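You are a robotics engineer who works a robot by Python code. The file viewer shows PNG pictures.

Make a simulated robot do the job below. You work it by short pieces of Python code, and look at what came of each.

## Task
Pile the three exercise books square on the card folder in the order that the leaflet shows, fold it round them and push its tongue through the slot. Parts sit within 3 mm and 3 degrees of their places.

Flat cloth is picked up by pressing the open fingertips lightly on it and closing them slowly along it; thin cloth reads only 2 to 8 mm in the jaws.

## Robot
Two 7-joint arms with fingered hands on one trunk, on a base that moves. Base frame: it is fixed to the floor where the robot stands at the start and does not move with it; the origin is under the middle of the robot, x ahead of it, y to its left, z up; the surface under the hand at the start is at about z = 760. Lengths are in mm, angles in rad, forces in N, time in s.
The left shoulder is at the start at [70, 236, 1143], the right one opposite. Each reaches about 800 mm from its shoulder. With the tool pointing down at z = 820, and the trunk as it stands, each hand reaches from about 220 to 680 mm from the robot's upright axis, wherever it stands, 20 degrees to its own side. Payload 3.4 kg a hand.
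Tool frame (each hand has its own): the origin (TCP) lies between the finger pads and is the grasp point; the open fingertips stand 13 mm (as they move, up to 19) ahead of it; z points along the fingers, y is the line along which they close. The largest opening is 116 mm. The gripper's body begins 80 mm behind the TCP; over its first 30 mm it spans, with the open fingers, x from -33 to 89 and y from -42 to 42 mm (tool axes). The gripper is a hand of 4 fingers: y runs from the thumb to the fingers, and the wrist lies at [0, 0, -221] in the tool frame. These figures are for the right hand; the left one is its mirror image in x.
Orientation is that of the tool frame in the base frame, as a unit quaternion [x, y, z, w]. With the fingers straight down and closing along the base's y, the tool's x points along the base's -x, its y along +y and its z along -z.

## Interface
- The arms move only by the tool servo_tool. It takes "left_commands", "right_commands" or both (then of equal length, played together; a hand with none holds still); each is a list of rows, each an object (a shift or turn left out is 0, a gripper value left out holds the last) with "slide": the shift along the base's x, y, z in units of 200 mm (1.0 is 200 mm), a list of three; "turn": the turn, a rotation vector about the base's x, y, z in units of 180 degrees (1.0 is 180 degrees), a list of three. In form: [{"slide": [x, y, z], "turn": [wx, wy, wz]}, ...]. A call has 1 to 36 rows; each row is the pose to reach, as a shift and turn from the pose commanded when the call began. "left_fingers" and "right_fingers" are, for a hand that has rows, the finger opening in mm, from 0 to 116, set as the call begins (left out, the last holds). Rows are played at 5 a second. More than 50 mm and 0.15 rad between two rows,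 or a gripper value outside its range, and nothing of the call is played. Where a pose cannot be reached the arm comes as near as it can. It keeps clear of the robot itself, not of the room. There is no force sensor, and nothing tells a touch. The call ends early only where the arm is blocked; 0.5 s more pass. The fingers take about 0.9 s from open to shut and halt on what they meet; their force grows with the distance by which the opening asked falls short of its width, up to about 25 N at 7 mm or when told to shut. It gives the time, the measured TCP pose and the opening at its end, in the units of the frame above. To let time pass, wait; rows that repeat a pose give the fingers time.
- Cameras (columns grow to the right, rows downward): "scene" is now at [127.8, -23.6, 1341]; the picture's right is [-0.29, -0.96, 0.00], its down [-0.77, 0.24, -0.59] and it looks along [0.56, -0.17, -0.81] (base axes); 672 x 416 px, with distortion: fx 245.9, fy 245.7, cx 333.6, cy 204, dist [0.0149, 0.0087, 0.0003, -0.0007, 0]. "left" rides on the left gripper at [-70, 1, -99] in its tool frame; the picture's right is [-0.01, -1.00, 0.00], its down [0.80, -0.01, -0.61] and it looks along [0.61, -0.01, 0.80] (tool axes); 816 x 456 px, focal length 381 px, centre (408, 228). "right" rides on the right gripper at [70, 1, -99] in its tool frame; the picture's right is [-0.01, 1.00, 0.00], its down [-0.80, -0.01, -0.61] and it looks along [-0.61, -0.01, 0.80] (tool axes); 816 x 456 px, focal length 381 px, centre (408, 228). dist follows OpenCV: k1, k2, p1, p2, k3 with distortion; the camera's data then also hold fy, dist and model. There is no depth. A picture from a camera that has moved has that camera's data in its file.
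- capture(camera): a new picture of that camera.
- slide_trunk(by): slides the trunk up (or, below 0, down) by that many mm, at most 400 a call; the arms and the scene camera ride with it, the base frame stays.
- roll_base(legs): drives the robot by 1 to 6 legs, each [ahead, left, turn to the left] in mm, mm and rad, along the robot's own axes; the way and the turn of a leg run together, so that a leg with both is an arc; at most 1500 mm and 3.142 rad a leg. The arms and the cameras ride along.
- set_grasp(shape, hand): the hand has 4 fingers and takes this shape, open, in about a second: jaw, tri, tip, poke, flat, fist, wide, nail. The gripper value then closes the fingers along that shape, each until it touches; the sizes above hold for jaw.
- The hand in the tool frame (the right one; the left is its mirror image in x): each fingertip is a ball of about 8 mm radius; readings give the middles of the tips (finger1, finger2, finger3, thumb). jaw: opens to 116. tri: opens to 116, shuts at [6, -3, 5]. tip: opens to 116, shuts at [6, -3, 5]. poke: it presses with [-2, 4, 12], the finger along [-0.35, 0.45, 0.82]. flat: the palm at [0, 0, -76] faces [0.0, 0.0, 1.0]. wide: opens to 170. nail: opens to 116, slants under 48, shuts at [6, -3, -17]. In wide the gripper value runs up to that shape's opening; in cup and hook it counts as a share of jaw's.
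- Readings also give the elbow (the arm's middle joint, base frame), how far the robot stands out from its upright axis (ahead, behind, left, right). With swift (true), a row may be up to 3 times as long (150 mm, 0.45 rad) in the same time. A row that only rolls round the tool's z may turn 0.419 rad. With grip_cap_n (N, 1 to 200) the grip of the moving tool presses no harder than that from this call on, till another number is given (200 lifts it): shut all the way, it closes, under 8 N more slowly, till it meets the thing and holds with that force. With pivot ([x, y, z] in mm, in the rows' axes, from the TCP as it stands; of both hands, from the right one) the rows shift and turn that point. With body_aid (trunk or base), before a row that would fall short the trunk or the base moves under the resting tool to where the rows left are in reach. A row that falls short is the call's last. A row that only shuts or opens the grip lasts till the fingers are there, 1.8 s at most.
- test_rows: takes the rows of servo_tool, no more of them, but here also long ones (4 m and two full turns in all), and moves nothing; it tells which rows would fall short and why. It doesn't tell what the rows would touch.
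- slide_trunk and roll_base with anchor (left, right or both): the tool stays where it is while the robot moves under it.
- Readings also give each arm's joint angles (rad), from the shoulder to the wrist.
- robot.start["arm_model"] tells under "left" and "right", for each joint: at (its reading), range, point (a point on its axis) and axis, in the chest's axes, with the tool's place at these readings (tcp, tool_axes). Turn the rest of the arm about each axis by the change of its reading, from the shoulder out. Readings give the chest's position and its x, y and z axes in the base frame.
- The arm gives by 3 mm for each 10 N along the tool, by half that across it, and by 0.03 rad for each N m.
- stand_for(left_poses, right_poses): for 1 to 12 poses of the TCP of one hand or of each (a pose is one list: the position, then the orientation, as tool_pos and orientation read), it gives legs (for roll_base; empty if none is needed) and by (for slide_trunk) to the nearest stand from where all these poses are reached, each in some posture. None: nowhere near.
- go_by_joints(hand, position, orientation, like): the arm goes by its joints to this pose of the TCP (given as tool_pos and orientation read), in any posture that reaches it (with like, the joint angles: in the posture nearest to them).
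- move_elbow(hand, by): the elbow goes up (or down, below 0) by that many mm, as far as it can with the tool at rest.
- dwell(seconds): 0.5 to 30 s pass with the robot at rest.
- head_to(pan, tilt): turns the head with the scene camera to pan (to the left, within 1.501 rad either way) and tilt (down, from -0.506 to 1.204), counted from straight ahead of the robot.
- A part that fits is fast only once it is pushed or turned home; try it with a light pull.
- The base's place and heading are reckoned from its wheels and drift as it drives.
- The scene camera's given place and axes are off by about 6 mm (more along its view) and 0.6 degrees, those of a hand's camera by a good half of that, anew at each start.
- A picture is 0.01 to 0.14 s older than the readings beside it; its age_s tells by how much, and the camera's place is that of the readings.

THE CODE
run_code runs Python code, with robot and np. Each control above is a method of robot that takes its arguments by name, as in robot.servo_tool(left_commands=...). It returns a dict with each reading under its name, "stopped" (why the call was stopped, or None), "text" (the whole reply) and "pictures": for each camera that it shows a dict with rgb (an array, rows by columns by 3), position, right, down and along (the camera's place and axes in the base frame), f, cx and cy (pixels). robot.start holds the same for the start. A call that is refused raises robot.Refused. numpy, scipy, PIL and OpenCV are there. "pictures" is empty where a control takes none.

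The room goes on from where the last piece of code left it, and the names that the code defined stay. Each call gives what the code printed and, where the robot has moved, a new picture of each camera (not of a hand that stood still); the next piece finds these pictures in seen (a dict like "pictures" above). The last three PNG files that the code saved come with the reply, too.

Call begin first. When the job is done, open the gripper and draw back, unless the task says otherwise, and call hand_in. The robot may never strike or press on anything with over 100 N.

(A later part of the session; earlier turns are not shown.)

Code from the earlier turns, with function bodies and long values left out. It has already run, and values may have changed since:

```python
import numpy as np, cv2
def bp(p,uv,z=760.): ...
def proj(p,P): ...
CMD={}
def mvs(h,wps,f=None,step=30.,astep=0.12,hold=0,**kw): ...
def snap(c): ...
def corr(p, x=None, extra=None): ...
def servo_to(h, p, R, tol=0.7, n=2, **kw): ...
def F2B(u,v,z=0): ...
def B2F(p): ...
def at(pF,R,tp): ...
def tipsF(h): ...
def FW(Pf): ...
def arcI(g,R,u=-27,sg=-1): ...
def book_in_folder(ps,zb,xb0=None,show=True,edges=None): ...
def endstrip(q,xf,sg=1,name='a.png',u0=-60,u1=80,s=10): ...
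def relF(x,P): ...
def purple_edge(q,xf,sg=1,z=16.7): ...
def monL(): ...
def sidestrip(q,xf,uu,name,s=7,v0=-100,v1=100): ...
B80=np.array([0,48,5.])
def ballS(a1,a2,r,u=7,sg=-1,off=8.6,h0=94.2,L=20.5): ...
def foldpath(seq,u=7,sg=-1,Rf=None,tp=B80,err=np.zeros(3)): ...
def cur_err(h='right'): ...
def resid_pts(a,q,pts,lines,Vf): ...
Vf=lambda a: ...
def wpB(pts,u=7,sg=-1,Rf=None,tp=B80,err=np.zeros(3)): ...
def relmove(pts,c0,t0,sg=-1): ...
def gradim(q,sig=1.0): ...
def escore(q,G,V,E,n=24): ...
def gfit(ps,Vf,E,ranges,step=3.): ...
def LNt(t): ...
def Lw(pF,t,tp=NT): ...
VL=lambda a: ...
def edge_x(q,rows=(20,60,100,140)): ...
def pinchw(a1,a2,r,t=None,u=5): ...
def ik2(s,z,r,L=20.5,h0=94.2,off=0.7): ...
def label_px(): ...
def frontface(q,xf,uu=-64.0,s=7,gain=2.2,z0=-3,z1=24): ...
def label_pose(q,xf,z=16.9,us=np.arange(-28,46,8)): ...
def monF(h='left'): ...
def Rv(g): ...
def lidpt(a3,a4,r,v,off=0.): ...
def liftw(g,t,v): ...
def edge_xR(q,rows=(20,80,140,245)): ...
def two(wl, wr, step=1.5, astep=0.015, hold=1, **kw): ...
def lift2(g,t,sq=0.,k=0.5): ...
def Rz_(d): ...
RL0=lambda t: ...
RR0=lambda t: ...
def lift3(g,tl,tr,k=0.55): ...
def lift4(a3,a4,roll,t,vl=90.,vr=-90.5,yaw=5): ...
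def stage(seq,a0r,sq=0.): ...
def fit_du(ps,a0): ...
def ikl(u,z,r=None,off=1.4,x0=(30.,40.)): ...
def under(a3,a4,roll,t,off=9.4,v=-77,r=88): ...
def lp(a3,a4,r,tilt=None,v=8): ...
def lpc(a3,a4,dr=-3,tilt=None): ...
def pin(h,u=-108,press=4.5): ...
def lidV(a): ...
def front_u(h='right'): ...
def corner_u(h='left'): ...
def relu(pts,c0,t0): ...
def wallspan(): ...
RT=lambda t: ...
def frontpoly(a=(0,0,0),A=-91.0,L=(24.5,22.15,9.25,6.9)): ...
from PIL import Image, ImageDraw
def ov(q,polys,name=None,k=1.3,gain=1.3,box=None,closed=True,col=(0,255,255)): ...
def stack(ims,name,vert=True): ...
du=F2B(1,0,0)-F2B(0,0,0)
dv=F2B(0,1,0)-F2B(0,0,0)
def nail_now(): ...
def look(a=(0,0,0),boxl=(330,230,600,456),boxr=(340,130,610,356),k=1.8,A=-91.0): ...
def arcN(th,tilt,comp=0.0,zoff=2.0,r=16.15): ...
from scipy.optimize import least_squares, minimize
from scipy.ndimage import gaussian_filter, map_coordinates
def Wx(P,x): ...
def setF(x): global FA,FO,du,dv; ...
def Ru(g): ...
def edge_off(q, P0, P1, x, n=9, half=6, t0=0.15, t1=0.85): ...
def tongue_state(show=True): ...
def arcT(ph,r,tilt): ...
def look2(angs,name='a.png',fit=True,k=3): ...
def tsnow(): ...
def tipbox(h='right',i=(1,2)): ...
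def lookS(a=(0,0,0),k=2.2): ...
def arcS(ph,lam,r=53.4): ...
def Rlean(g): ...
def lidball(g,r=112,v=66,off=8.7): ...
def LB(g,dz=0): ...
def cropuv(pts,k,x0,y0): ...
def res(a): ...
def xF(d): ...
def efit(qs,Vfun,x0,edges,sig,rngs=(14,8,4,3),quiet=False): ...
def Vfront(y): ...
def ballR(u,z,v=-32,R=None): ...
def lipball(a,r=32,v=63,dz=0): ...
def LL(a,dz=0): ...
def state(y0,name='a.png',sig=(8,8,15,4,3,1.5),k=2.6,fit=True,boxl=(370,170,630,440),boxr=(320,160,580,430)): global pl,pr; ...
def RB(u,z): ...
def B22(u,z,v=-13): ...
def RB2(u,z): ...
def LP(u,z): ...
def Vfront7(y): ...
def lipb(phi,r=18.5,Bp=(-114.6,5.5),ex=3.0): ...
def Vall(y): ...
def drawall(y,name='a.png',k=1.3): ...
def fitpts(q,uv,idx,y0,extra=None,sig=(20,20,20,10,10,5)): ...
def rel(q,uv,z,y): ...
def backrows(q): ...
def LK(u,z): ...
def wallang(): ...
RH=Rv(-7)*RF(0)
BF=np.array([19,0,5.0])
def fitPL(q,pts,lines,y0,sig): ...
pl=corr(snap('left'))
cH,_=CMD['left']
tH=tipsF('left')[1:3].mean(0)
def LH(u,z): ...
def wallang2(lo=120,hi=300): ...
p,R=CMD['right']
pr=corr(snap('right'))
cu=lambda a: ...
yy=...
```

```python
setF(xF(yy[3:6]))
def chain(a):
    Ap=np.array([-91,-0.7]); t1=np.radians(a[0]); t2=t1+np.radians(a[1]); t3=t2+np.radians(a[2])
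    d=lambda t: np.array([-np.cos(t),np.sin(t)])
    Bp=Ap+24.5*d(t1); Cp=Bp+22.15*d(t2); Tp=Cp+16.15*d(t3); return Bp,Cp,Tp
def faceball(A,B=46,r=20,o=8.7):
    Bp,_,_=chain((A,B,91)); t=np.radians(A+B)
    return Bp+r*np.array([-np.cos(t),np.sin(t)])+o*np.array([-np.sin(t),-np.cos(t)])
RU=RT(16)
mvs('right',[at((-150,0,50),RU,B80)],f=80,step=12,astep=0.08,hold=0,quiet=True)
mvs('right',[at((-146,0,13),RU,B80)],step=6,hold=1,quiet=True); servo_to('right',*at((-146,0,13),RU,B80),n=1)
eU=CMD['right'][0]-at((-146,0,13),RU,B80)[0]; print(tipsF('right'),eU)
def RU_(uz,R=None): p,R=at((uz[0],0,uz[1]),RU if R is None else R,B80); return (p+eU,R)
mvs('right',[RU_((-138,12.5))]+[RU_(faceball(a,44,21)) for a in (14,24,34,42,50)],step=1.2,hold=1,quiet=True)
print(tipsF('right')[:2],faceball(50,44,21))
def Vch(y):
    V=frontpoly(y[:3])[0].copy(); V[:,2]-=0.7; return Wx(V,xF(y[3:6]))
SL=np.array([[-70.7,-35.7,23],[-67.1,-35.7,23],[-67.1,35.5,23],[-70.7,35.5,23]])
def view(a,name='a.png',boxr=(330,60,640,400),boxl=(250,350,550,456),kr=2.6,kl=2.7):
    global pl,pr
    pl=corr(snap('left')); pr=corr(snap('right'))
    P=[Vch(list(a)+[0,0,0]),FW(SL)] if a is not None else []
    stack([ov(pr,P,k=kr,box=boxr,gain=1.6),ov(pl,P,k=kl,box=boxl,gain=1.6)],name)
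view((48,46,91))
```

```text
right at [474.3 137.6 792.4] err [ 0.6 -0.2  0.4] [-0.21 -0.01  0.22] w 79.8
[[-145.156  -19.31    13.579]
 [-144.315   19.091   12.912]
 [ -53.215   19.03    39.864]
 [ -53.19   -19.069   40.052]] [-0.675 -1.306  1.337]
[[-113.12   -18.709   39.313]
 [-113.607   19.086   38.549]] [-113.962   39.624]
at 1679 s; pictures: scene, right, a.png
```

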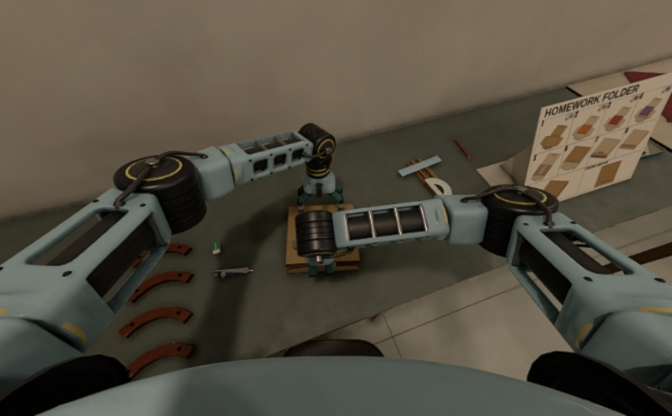

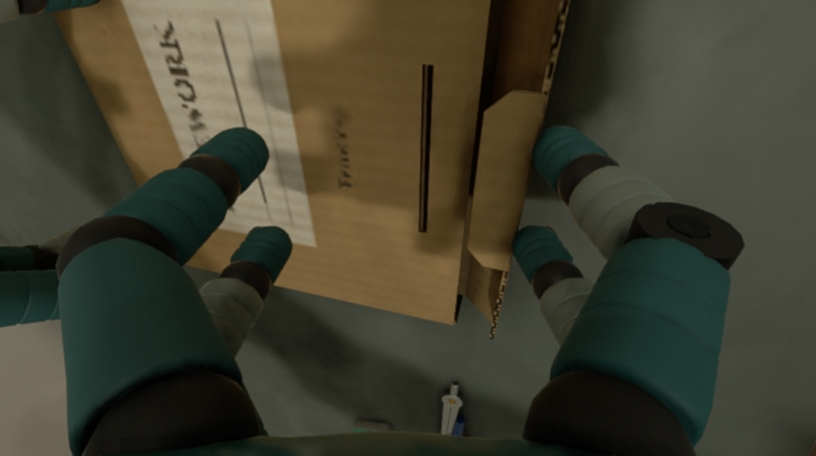

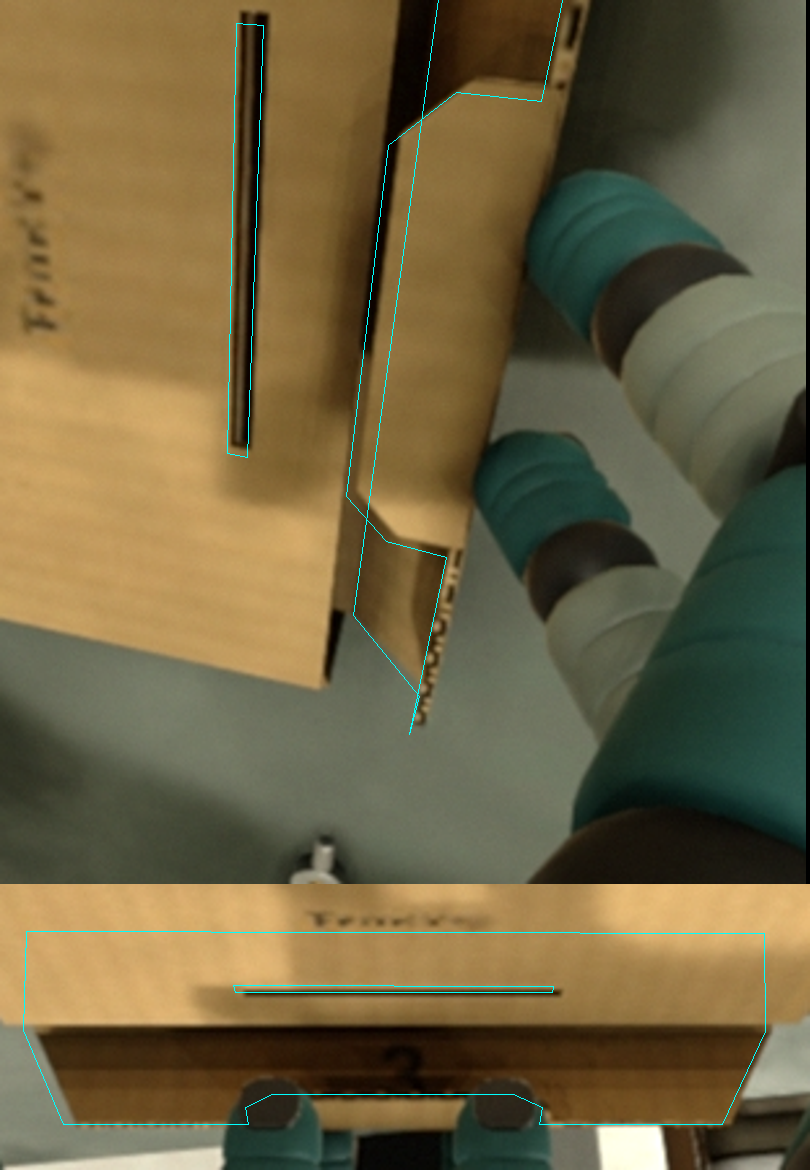

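```python
mvs('right',[RU_(faceball(a,44,20.5,7.7)) for a in (60,70,80,88)],step=1.2,hold=1,quiet=True)
print(tipsF('right')[:2],faceball(88,44,20.5))
view((88,45,91),name='a.png')
robot.dwell(seconds=3)
mvs('right',[RU_(faceball(a,42,21,11)) for a in (78,66,60)],step=1.5,hold=2,quiet=True)
print(tipsF('right')[:2]); print(tipsF('left'))
view((70,42,91),name='b.png')
```

```text
[[-83.657 -19.316  43.717]
 [-83.073  19.188  43.69 ]] [-84.603  44.841]
[[-108.013  -20.212   43.899]
 [-108.055   17.686   43.5  ]]
[[ 96.157  53.49   25.135]
 [ 58.863  54.822  29.946]
 [ 58.982 -59.278  30.038]
 [ 96.116 -60.408  26.355]]
at 1693 s; pictures: scene, right, a.png, b.png
```

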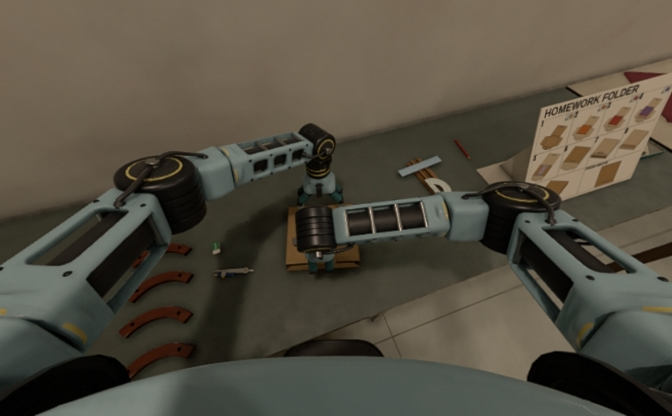

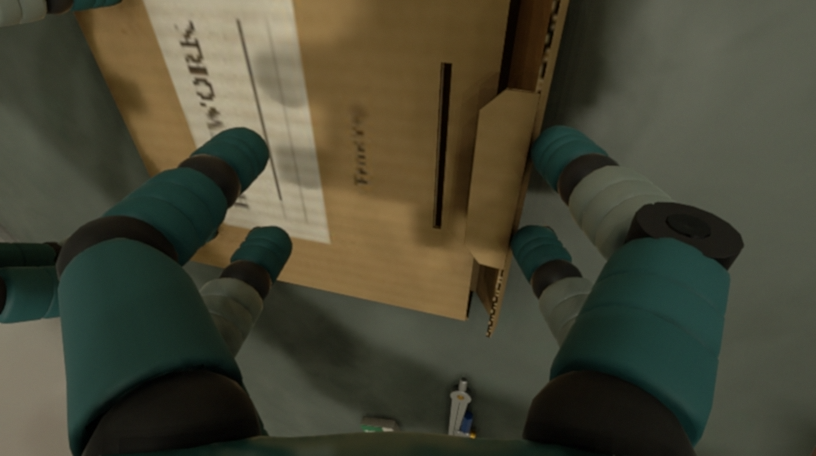

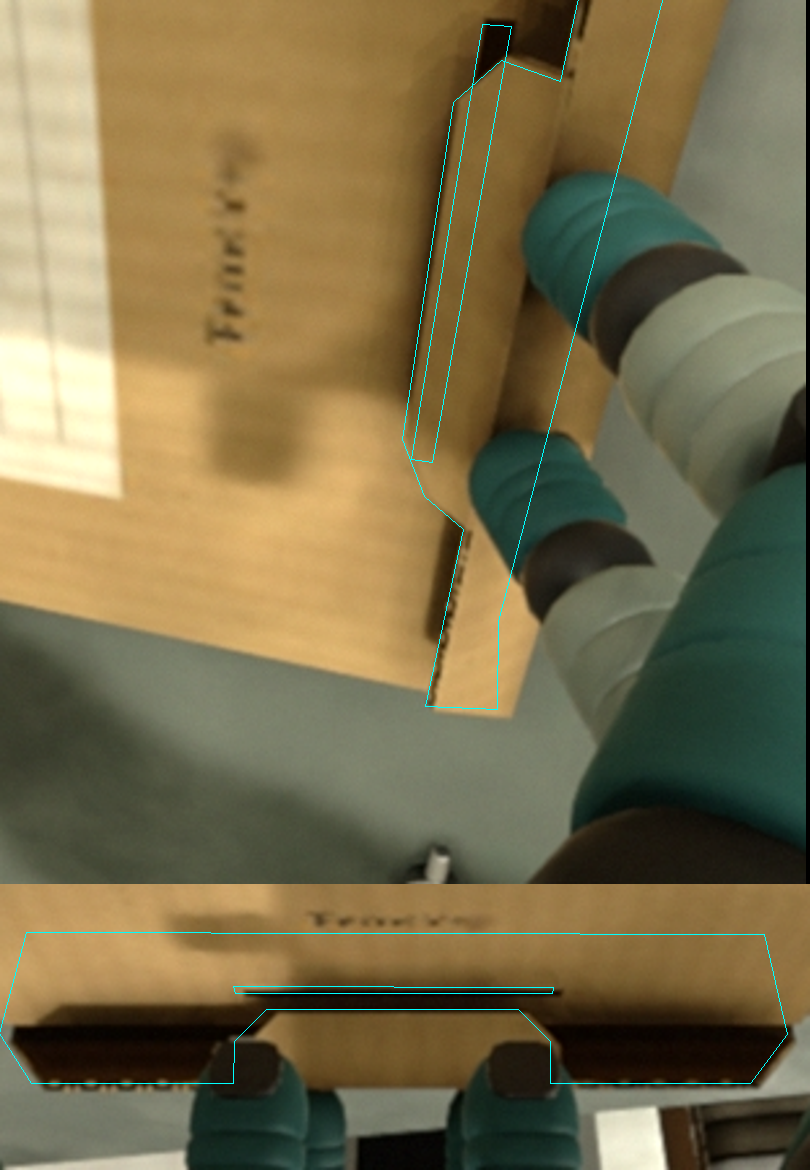

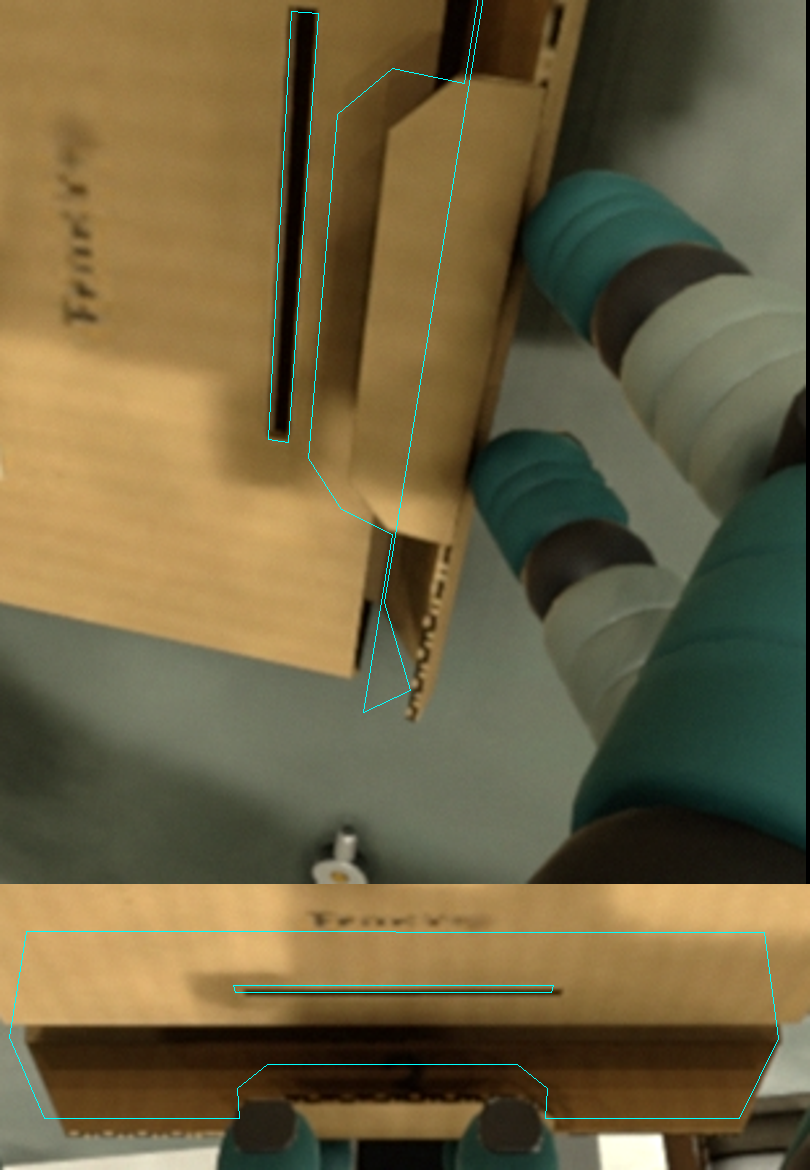

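```python
B70=np.array([0,43,5.0]); RV=RT(7)
mvs('right',[RU_((-114,48)),RU_((-112,58))],step=3,hold=0,quiet=True)
mvs('right',[(at((-106,0,58),RV,B70)[0]+eU,RV)],f=70,step=3,astep=0.05,hold=2,quiet=True)
servo_to('right',*at((-106,0,58),RV,B70),n=1)
pr=corr(snap('right'))
ov(pr,[Vch([56,42,91,0,0,0]),FW(SL)],k=3,box=(330,20,640,370),gain=1.6,name='a.png')
print(tipsF('right'))
```

```text
right at [508.  119.8 829.3] err [2.  0.6 0.1] [ 0.22 -0.19  0.1 ] w 69.6
[[-103.702  -17.39    58.171]
 [-103.225   20.412   58.026]
 [ -20.643   20.509   68.145]
 [ -19.445  -17.291   68.599]]
at 1697 s; pictures: scene, right, a.png
```

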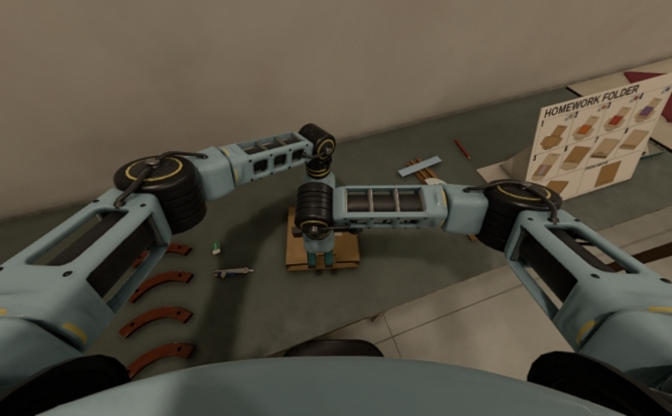

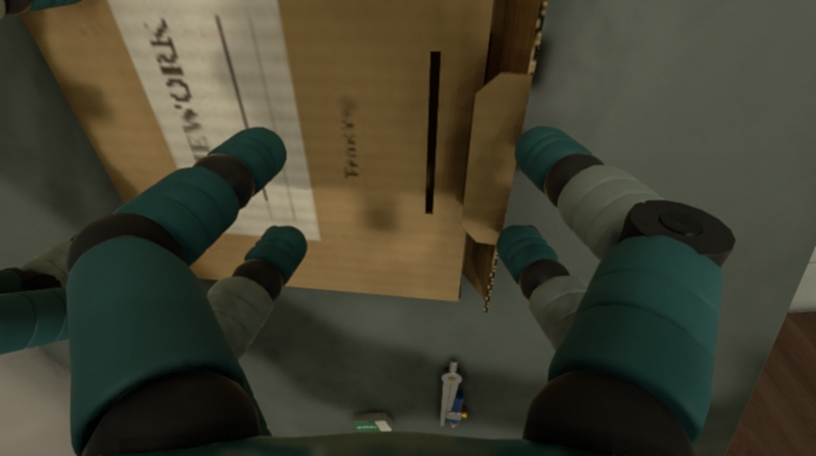

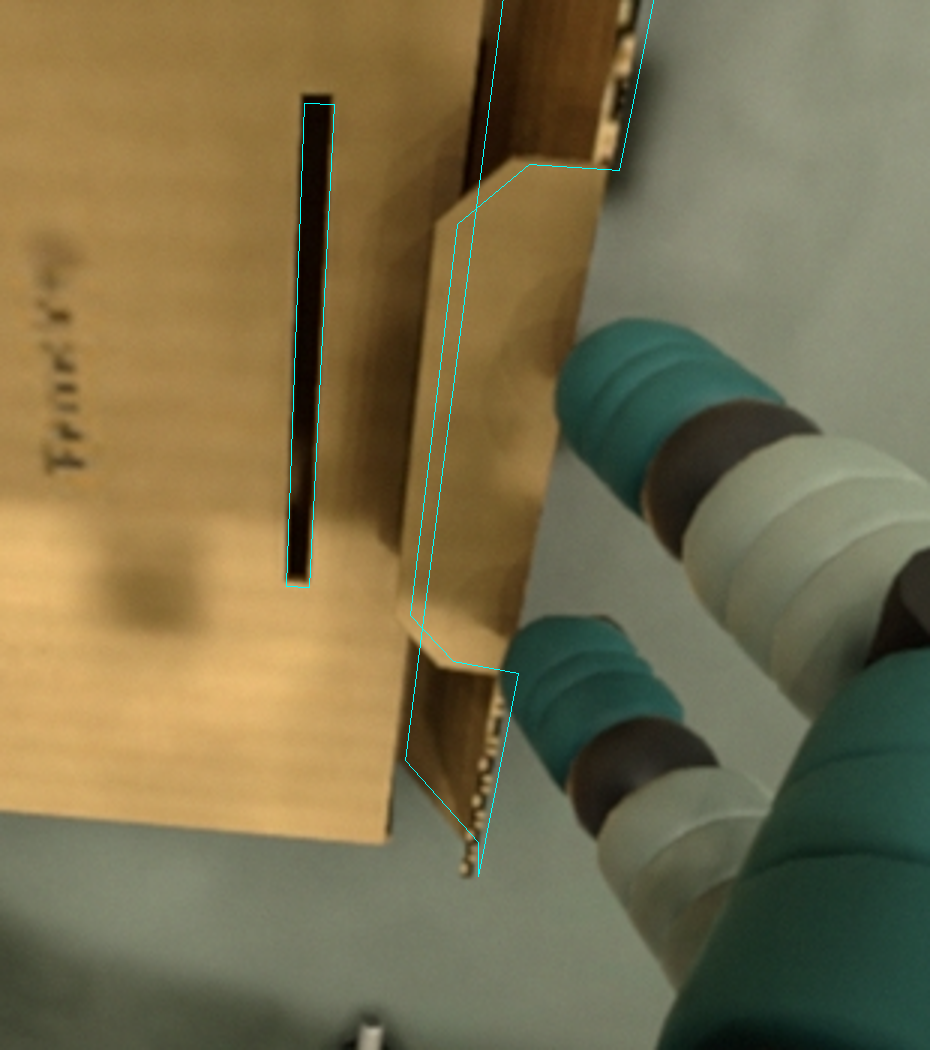

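```python
cV,_=CMD['right']; tV=tipsF('right')[:2].mean(0); print(tV)
def RVp(u,z): return (cV+du*(u-tV[0])-dv*tV[1]*0.7+np.array([0,0,z-tV[2]]),RV)
def outerV(a):
    # outline of the outer faces of lip edge and tongue
    Bp,Cp,Tp=chain(a); t3=np.radians(sum(a)); d=np.array([-np.cos(t3),np.sin(t3)]); n=np.array([-np.sin(t3),-np.cos(t3)])*0.7
    t2=np.radians(a[0]+a[1]); n2=np.array([-np.sin(t2),-np.cos(t2)])*0.7
    P=lambda q,v:[q[0],v,q[1]]
    return np.array([P(Cp+n,34.5),P(Cp+9.25*d+n,34.5),P(Tp+n,27.4),P(Tp+n,-27.4),P(Cp+9.25*d+n,-34.5),P(Cp+n,-34.5),P(Cp+n2,-78.2),P(Bp+n2,-94.2),P(Bp+n2,94.2),P(Cp+n2,78.2)])
def view2(a,name='a.png',boxr=(380,30,640,370),k=2.8):
    global pl,pr
    pl=corr(snap('left')); pr=corr(snap('right'))
    P=[FW(outerV(a)),FW(SL)]
    i1=ov(pr,P,k=k,box=boxr,gain=1.6); i2=ov(pr,[],k=k,box=boxr,gain=1.6); i3=ov(pl,[],k=7,box=(300,370,500,450),gain=1.8)
    I=Image.new('RGB',(i1.width*2,i1.height+i3.height)); I.paste(i1,(0,0)); I.paste(i2,(i1.width,0)); I.paste(i3,(0,i1.height)); I.save(name)
    print('model',a,[x.round(1) for x in chain(a)])
mvs('right',[RVp(-102.7,51),RVp(-101.5,49),RVp(-96,47.6),RVp(-91,45.8)],step=0.8,hold=1,quiet=True)
print(tipsF('right')[:2])
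view2((64,62,91))
```

```text
[-103.464    1.511   58.099]
[[-92.486 -19.357  47.525]
 [-93.786  18.439  47.016]]
model (64, 62, 91) [array([-101.7,   21.3]), array([-88.7,  39.2]), array([-75.8,  29.5])]
at 1703 s; pictures: scene, right, a.png
```

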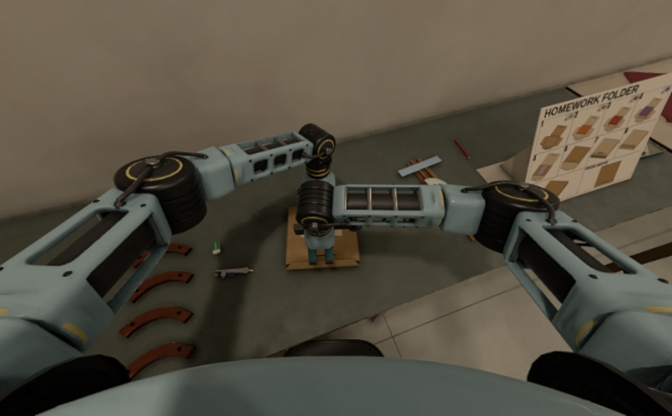

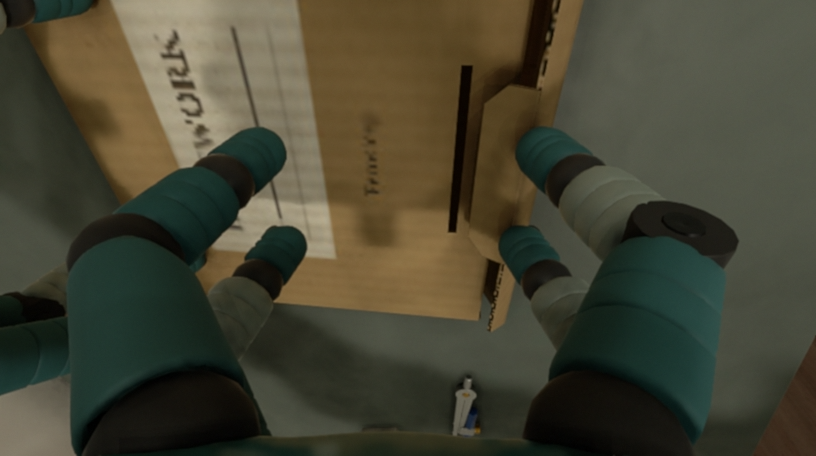

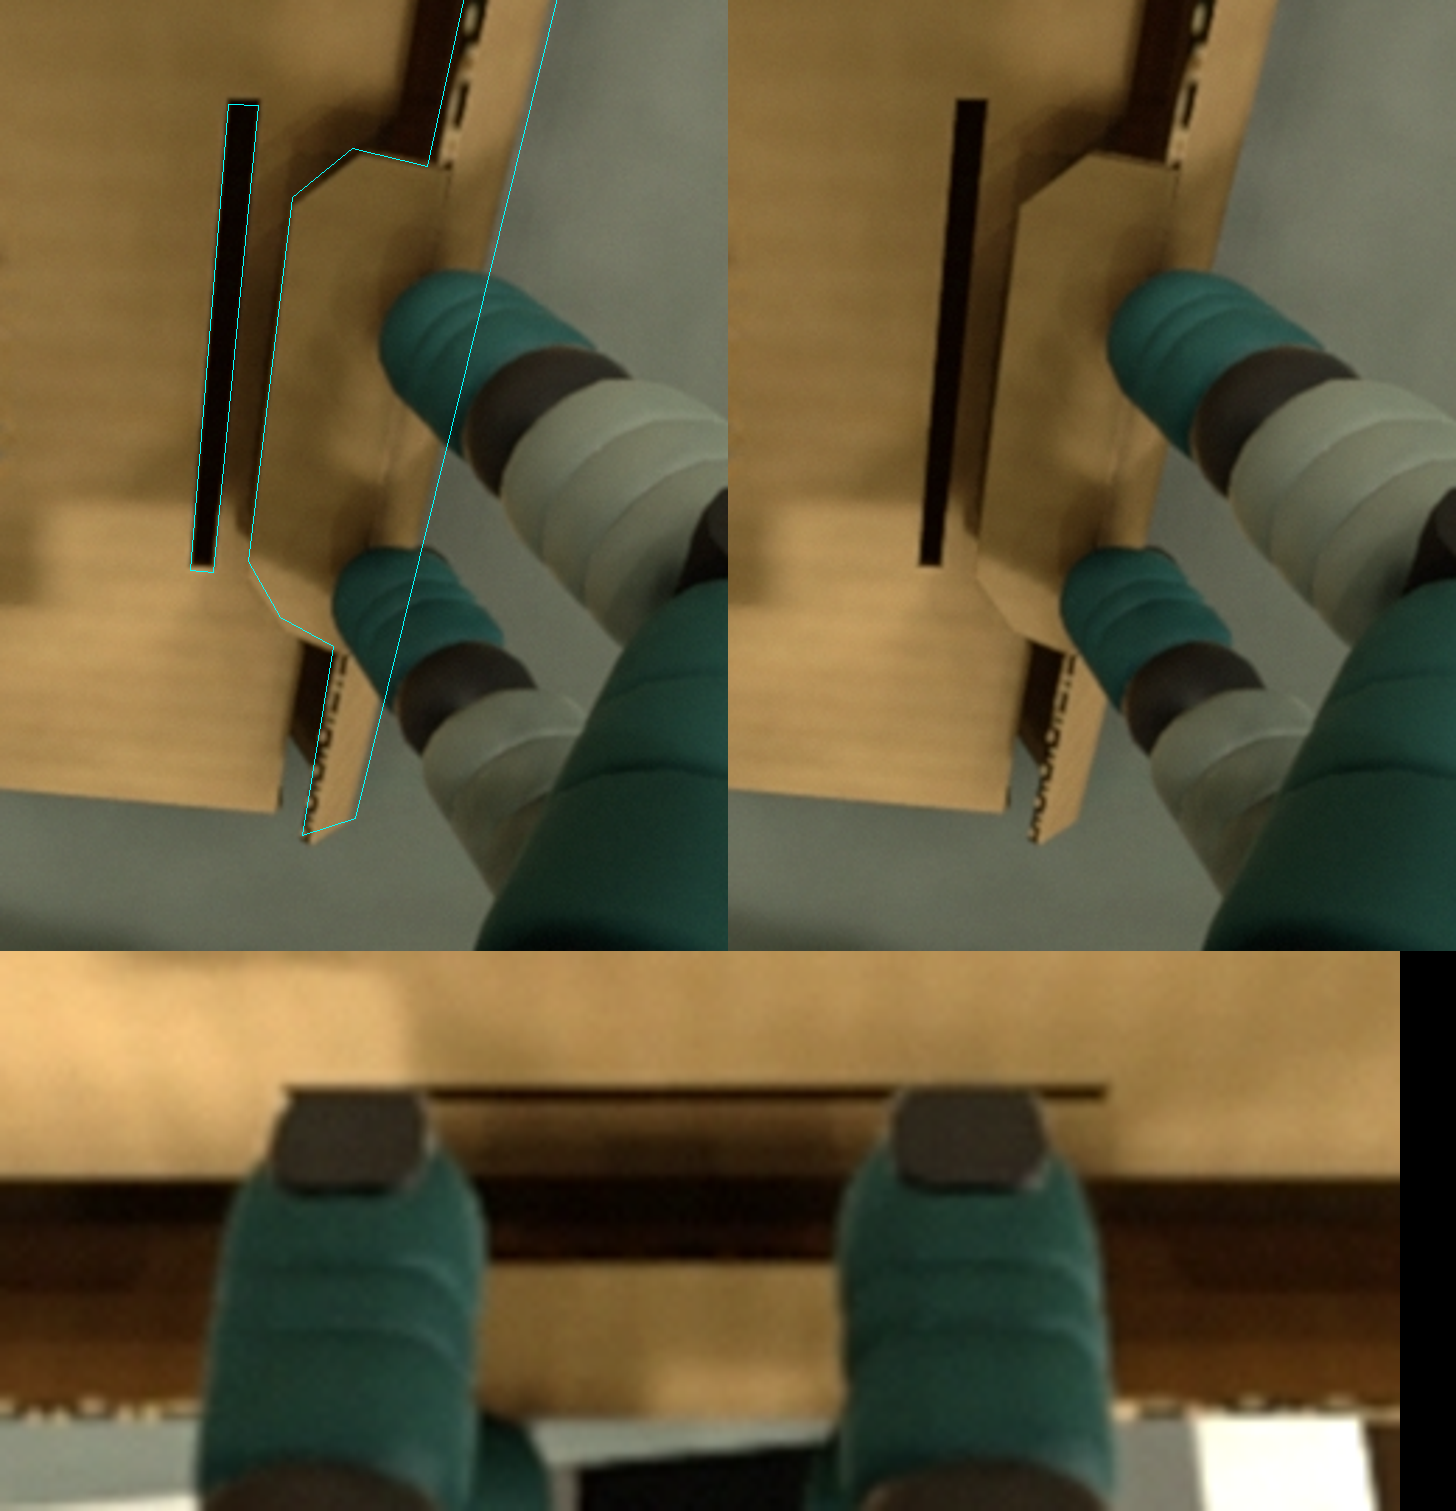

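```python
def tipinfo():
    I=pl['rgb'].astype(float); col=I[:,378:412].mean(1); lum=col.sum(1)
    g=np.gradient(gaussian_filter(lum,0.6))
    print('left rows',[(i,int(g[i])) for i in range(380,450) if abs(g[i])>10 and abs(g[i])>=abs(g[i-1]) and abs(g[i])>abs(g[i+1])])
def leftrows(a):
    V=outerV(a); r=proj(pl,FW(np.array([[V[2][0],0,V[2][2]],[V[0][0],0,V[0][2]],[-68.9,0,23]])))[:,1]; return (r-r[2]).round(1)
tipinfo(); print(leftrows((65,56,91)),leftrows((64,62,91)))
mvs('right',[RVp(-88.5,43.8),RVp(-86.3,42.0)],step=0.6,hold=1,quiet=True)
print(tipsF('right')[:2])
view2((66,69,91)); tipinfo(); print(leftrows((66,69,91)))
```

```text
left rows [(389, -65), (391, 22), (396, -11), (402, -12), (414, 49), (437, 17), (442, -50)]
[20.8 44.   0. ] [16.3 41.   0. ]
[[-89.631 -19.605  41.875]
 [-89.732  18.991  43.122]]
model (66, 69, 91) [array([-101. ,   21.7]), array([-85.3,  37.3]), array([-74.1,  25.7])]
left rows [(385, -10), (389, -58), (403, 45), (429, 26), (441, -55)]
[ 8.5 35.5  0. ]
at 1706 s; pictures: scene, right, a.png
```

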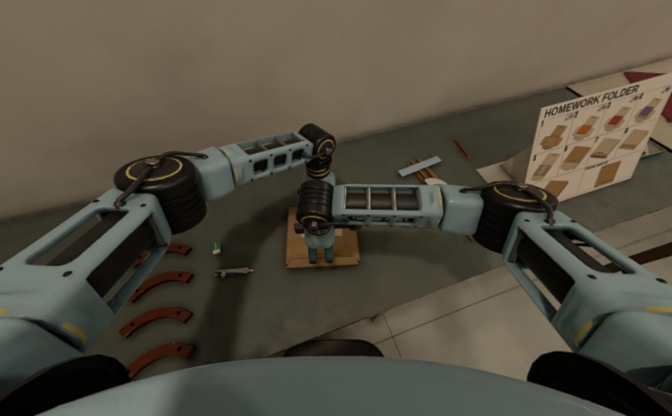

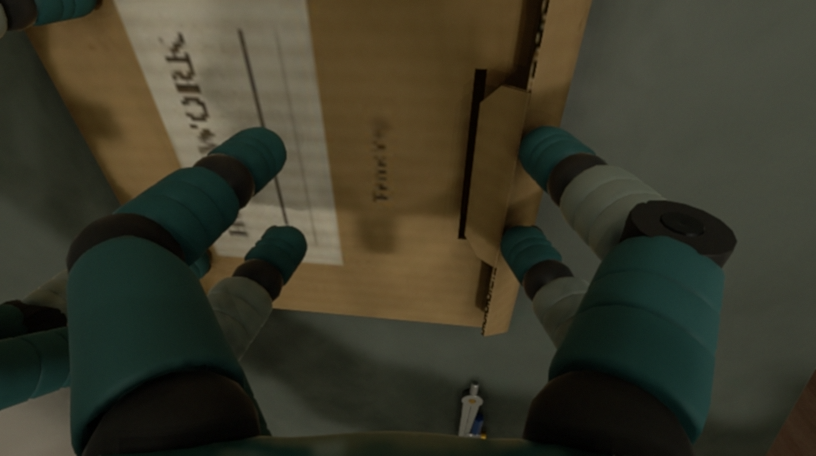

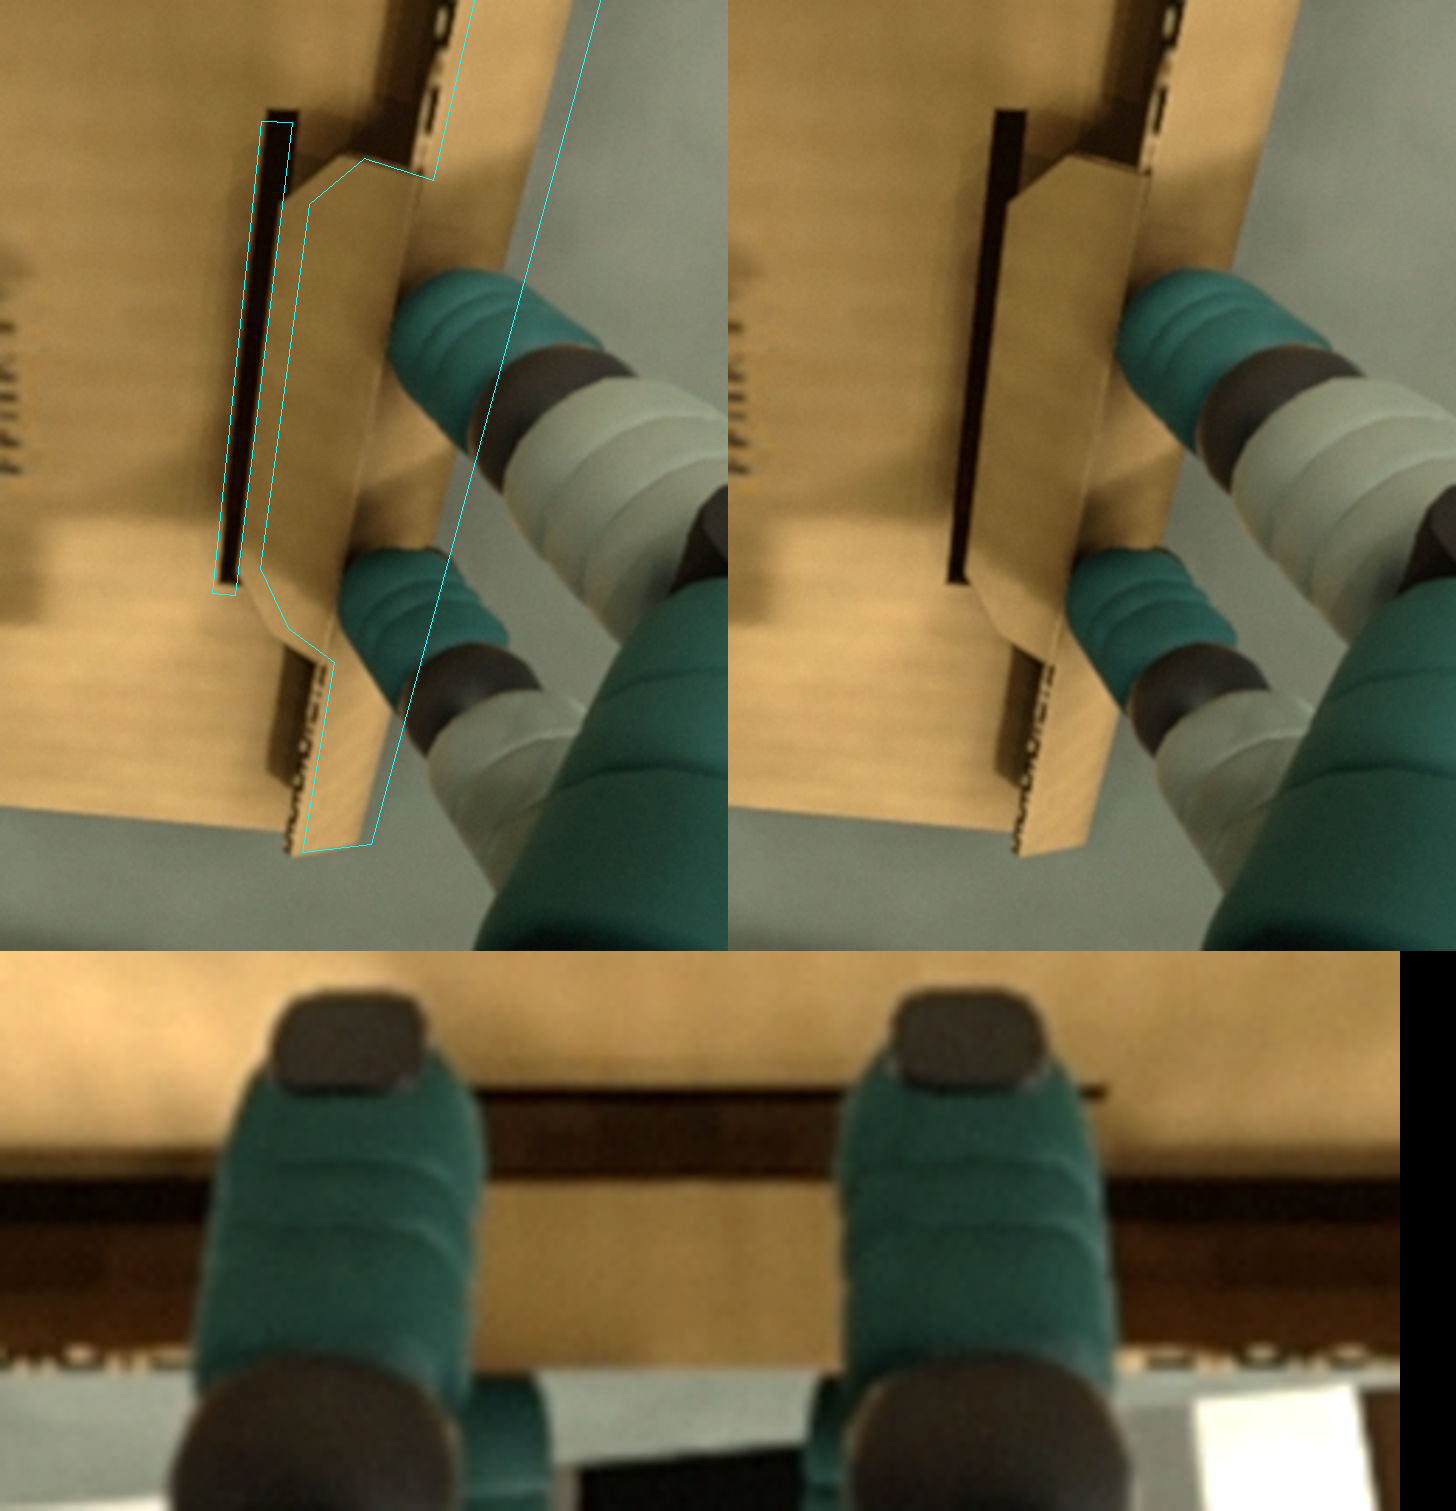

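```python
def fitT(pts,slotpts,rows,y0,k=2.8,o=(380,30)):
    cu=lambda a: cropuv([a],k,o[0],o[1])[0]
    y0=np.array(y0,float)
    def res(y):
        sh=np.array([y[3],y[4],0]); V=outerV(y[:3])+sh; r=[]
        for i,uv in pts: r+=list(proj(pr,FW(V[[i]]))[0]-cu(uv))
        for i,uv in slotpts: r+=list(proj(pr,FW(SL[[i]]+sh))[0]-cu(uv))
        lr=leftrows(y[:3]) if False else None
        Vv=outerV(y[:3]); rr=proj(pl,FW(np.array([[Vv[2][0],0,Vv[2][2]],[Vv[0][0],0,Vv[0][2]],[-68.9,0,23]])))[:,1]
        if rows[0] is not None: r.append((rr[0]-rr[2]-rows[0])*1.5)
        if rows[1] is not None: r.append((rr[1]-rr[2]-rows[1])*0.7)
        return np.r_[r,(y-y0)/np.array([10,10,3,2,2])]
    s=least_squares(res,y0); print('fit',s.x.round(1),'res',s.fun[:-5].round(1)); print('B,C,T',[x.round(1) for x in chain(s.x[:3])]); return s.x
yt=fitT([(3,(280,203)),(4,(345,157)),(5,(413,177)),(2,(240,577)),(9,(291,856)),(8,(360,845))],[(0,(298,111)),(1,(268,110)),(2,(219,583))],(13,39),[70,60,91,0,0])
```

```text
fit [75.8 55.2 88.4 -0.6 -1.3] res [ 0.9  0.4 -1.  -0.9  1.7 -0.7 -0.7 -0.2 -0.   0.8 -1.7 -0.1  0.3  0.2
 -0.2  0.2 -0.7  1.7 -0.8 -0.4]
B,C,T [array([-97.,  23.]), array([-82.5,  39.8]), array([-70. ,  29.5])]
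at 1706 s; pictures: none, as the robot has not moved
```

```python
mvs('right',[RVp(-92,47),RVp(-101,51),RVp(-107,54),RVp(-106,59),RVp(-100,59)],step=1.5,hold=2,quiet=True)
print(tipsF('right')[:2])
view2((60,43,90)); tipinfo(); print(leftrows((60,43,90)))
```

```text
[[-102.014  -19.906   60.646]
 [-101.282   16.895   61.677]]
model (60, 43, 90) [array([-103.2,   20.5]), array([-98.3,  42.1]), array([-82.5,  38.5])]
left rows [(389, -59), (391, 38), (402, -30), (430, 46), (444, -55)]
[36.4 51.6  0. ]
at 1711 s; pictures: scene, right, a.png
```

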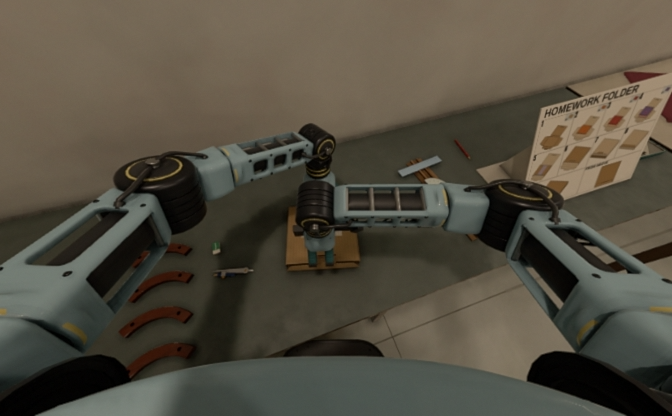

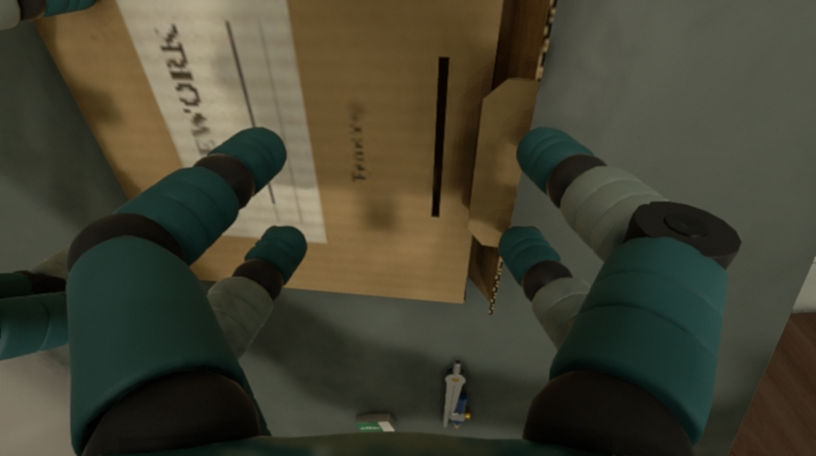

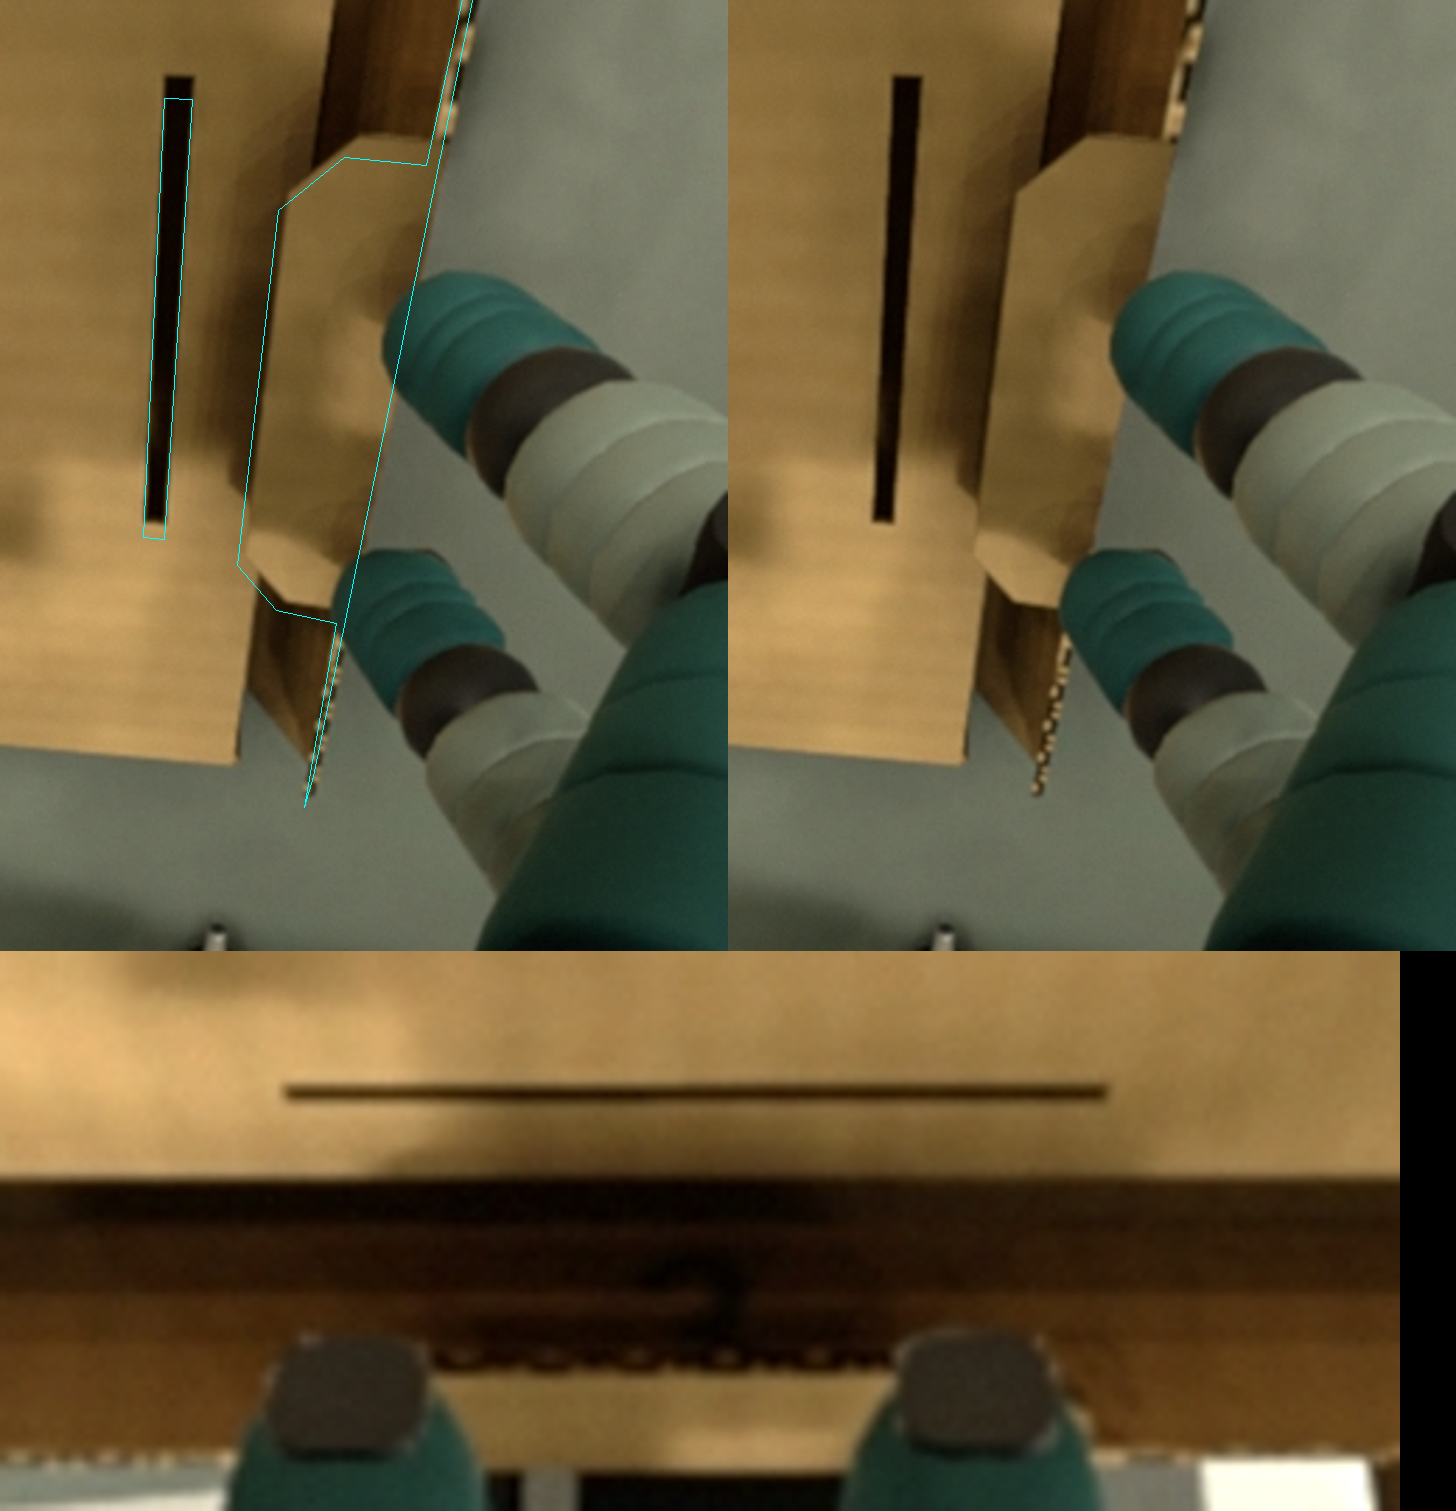

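```python
mvs('right',[RVp(-98.5,58),RVp(-98.5,52),RVp(-98.0,49.3)],step=1.0,hold=1,quiet=True)
print(tipsF('right')[:2]); view2((58,47,90),name='a.png'); tipinfo(); print(leftrows((58,47,90)))
mvs('right',[RVp(-94.3,47.6),RVp(-89,45.0)],step=0.7,hold=1,quiet=True)
print(tipsF('right')[:2]); view2((62,64,90),name='b.png'); tipinfo(); print(leftrows((62,64,90)))
```

```text
[[-101.831  -19.253   50.26 ]
 [-101.313   18.355   49.224]]
model (58, 47, 90) [array([-104. ,   20.1]), array([-98.3,  41.5]), array([-82.7,  37.3])]
left rows [(389, -63), (391, 43), (402, -34), (430, 44), (444, -58)]
[34.4 50.5  0. ]
[[-90.846 -19.841  46.004]
 [-91.097  17.955  46.866]]
model (62, 64, 90) [array([-102.5,   20.9]), array([-89.5,  38.9]), array([-76.4,  29.4])]
left rows [(389, -58), (391, 24), (394, -15), (402, -10), (412, 38), (435, 14), (442, -48)]
[16.4 40.8  0. ]
at 1718 s; pictures: scene, right, a.png, b.png
```

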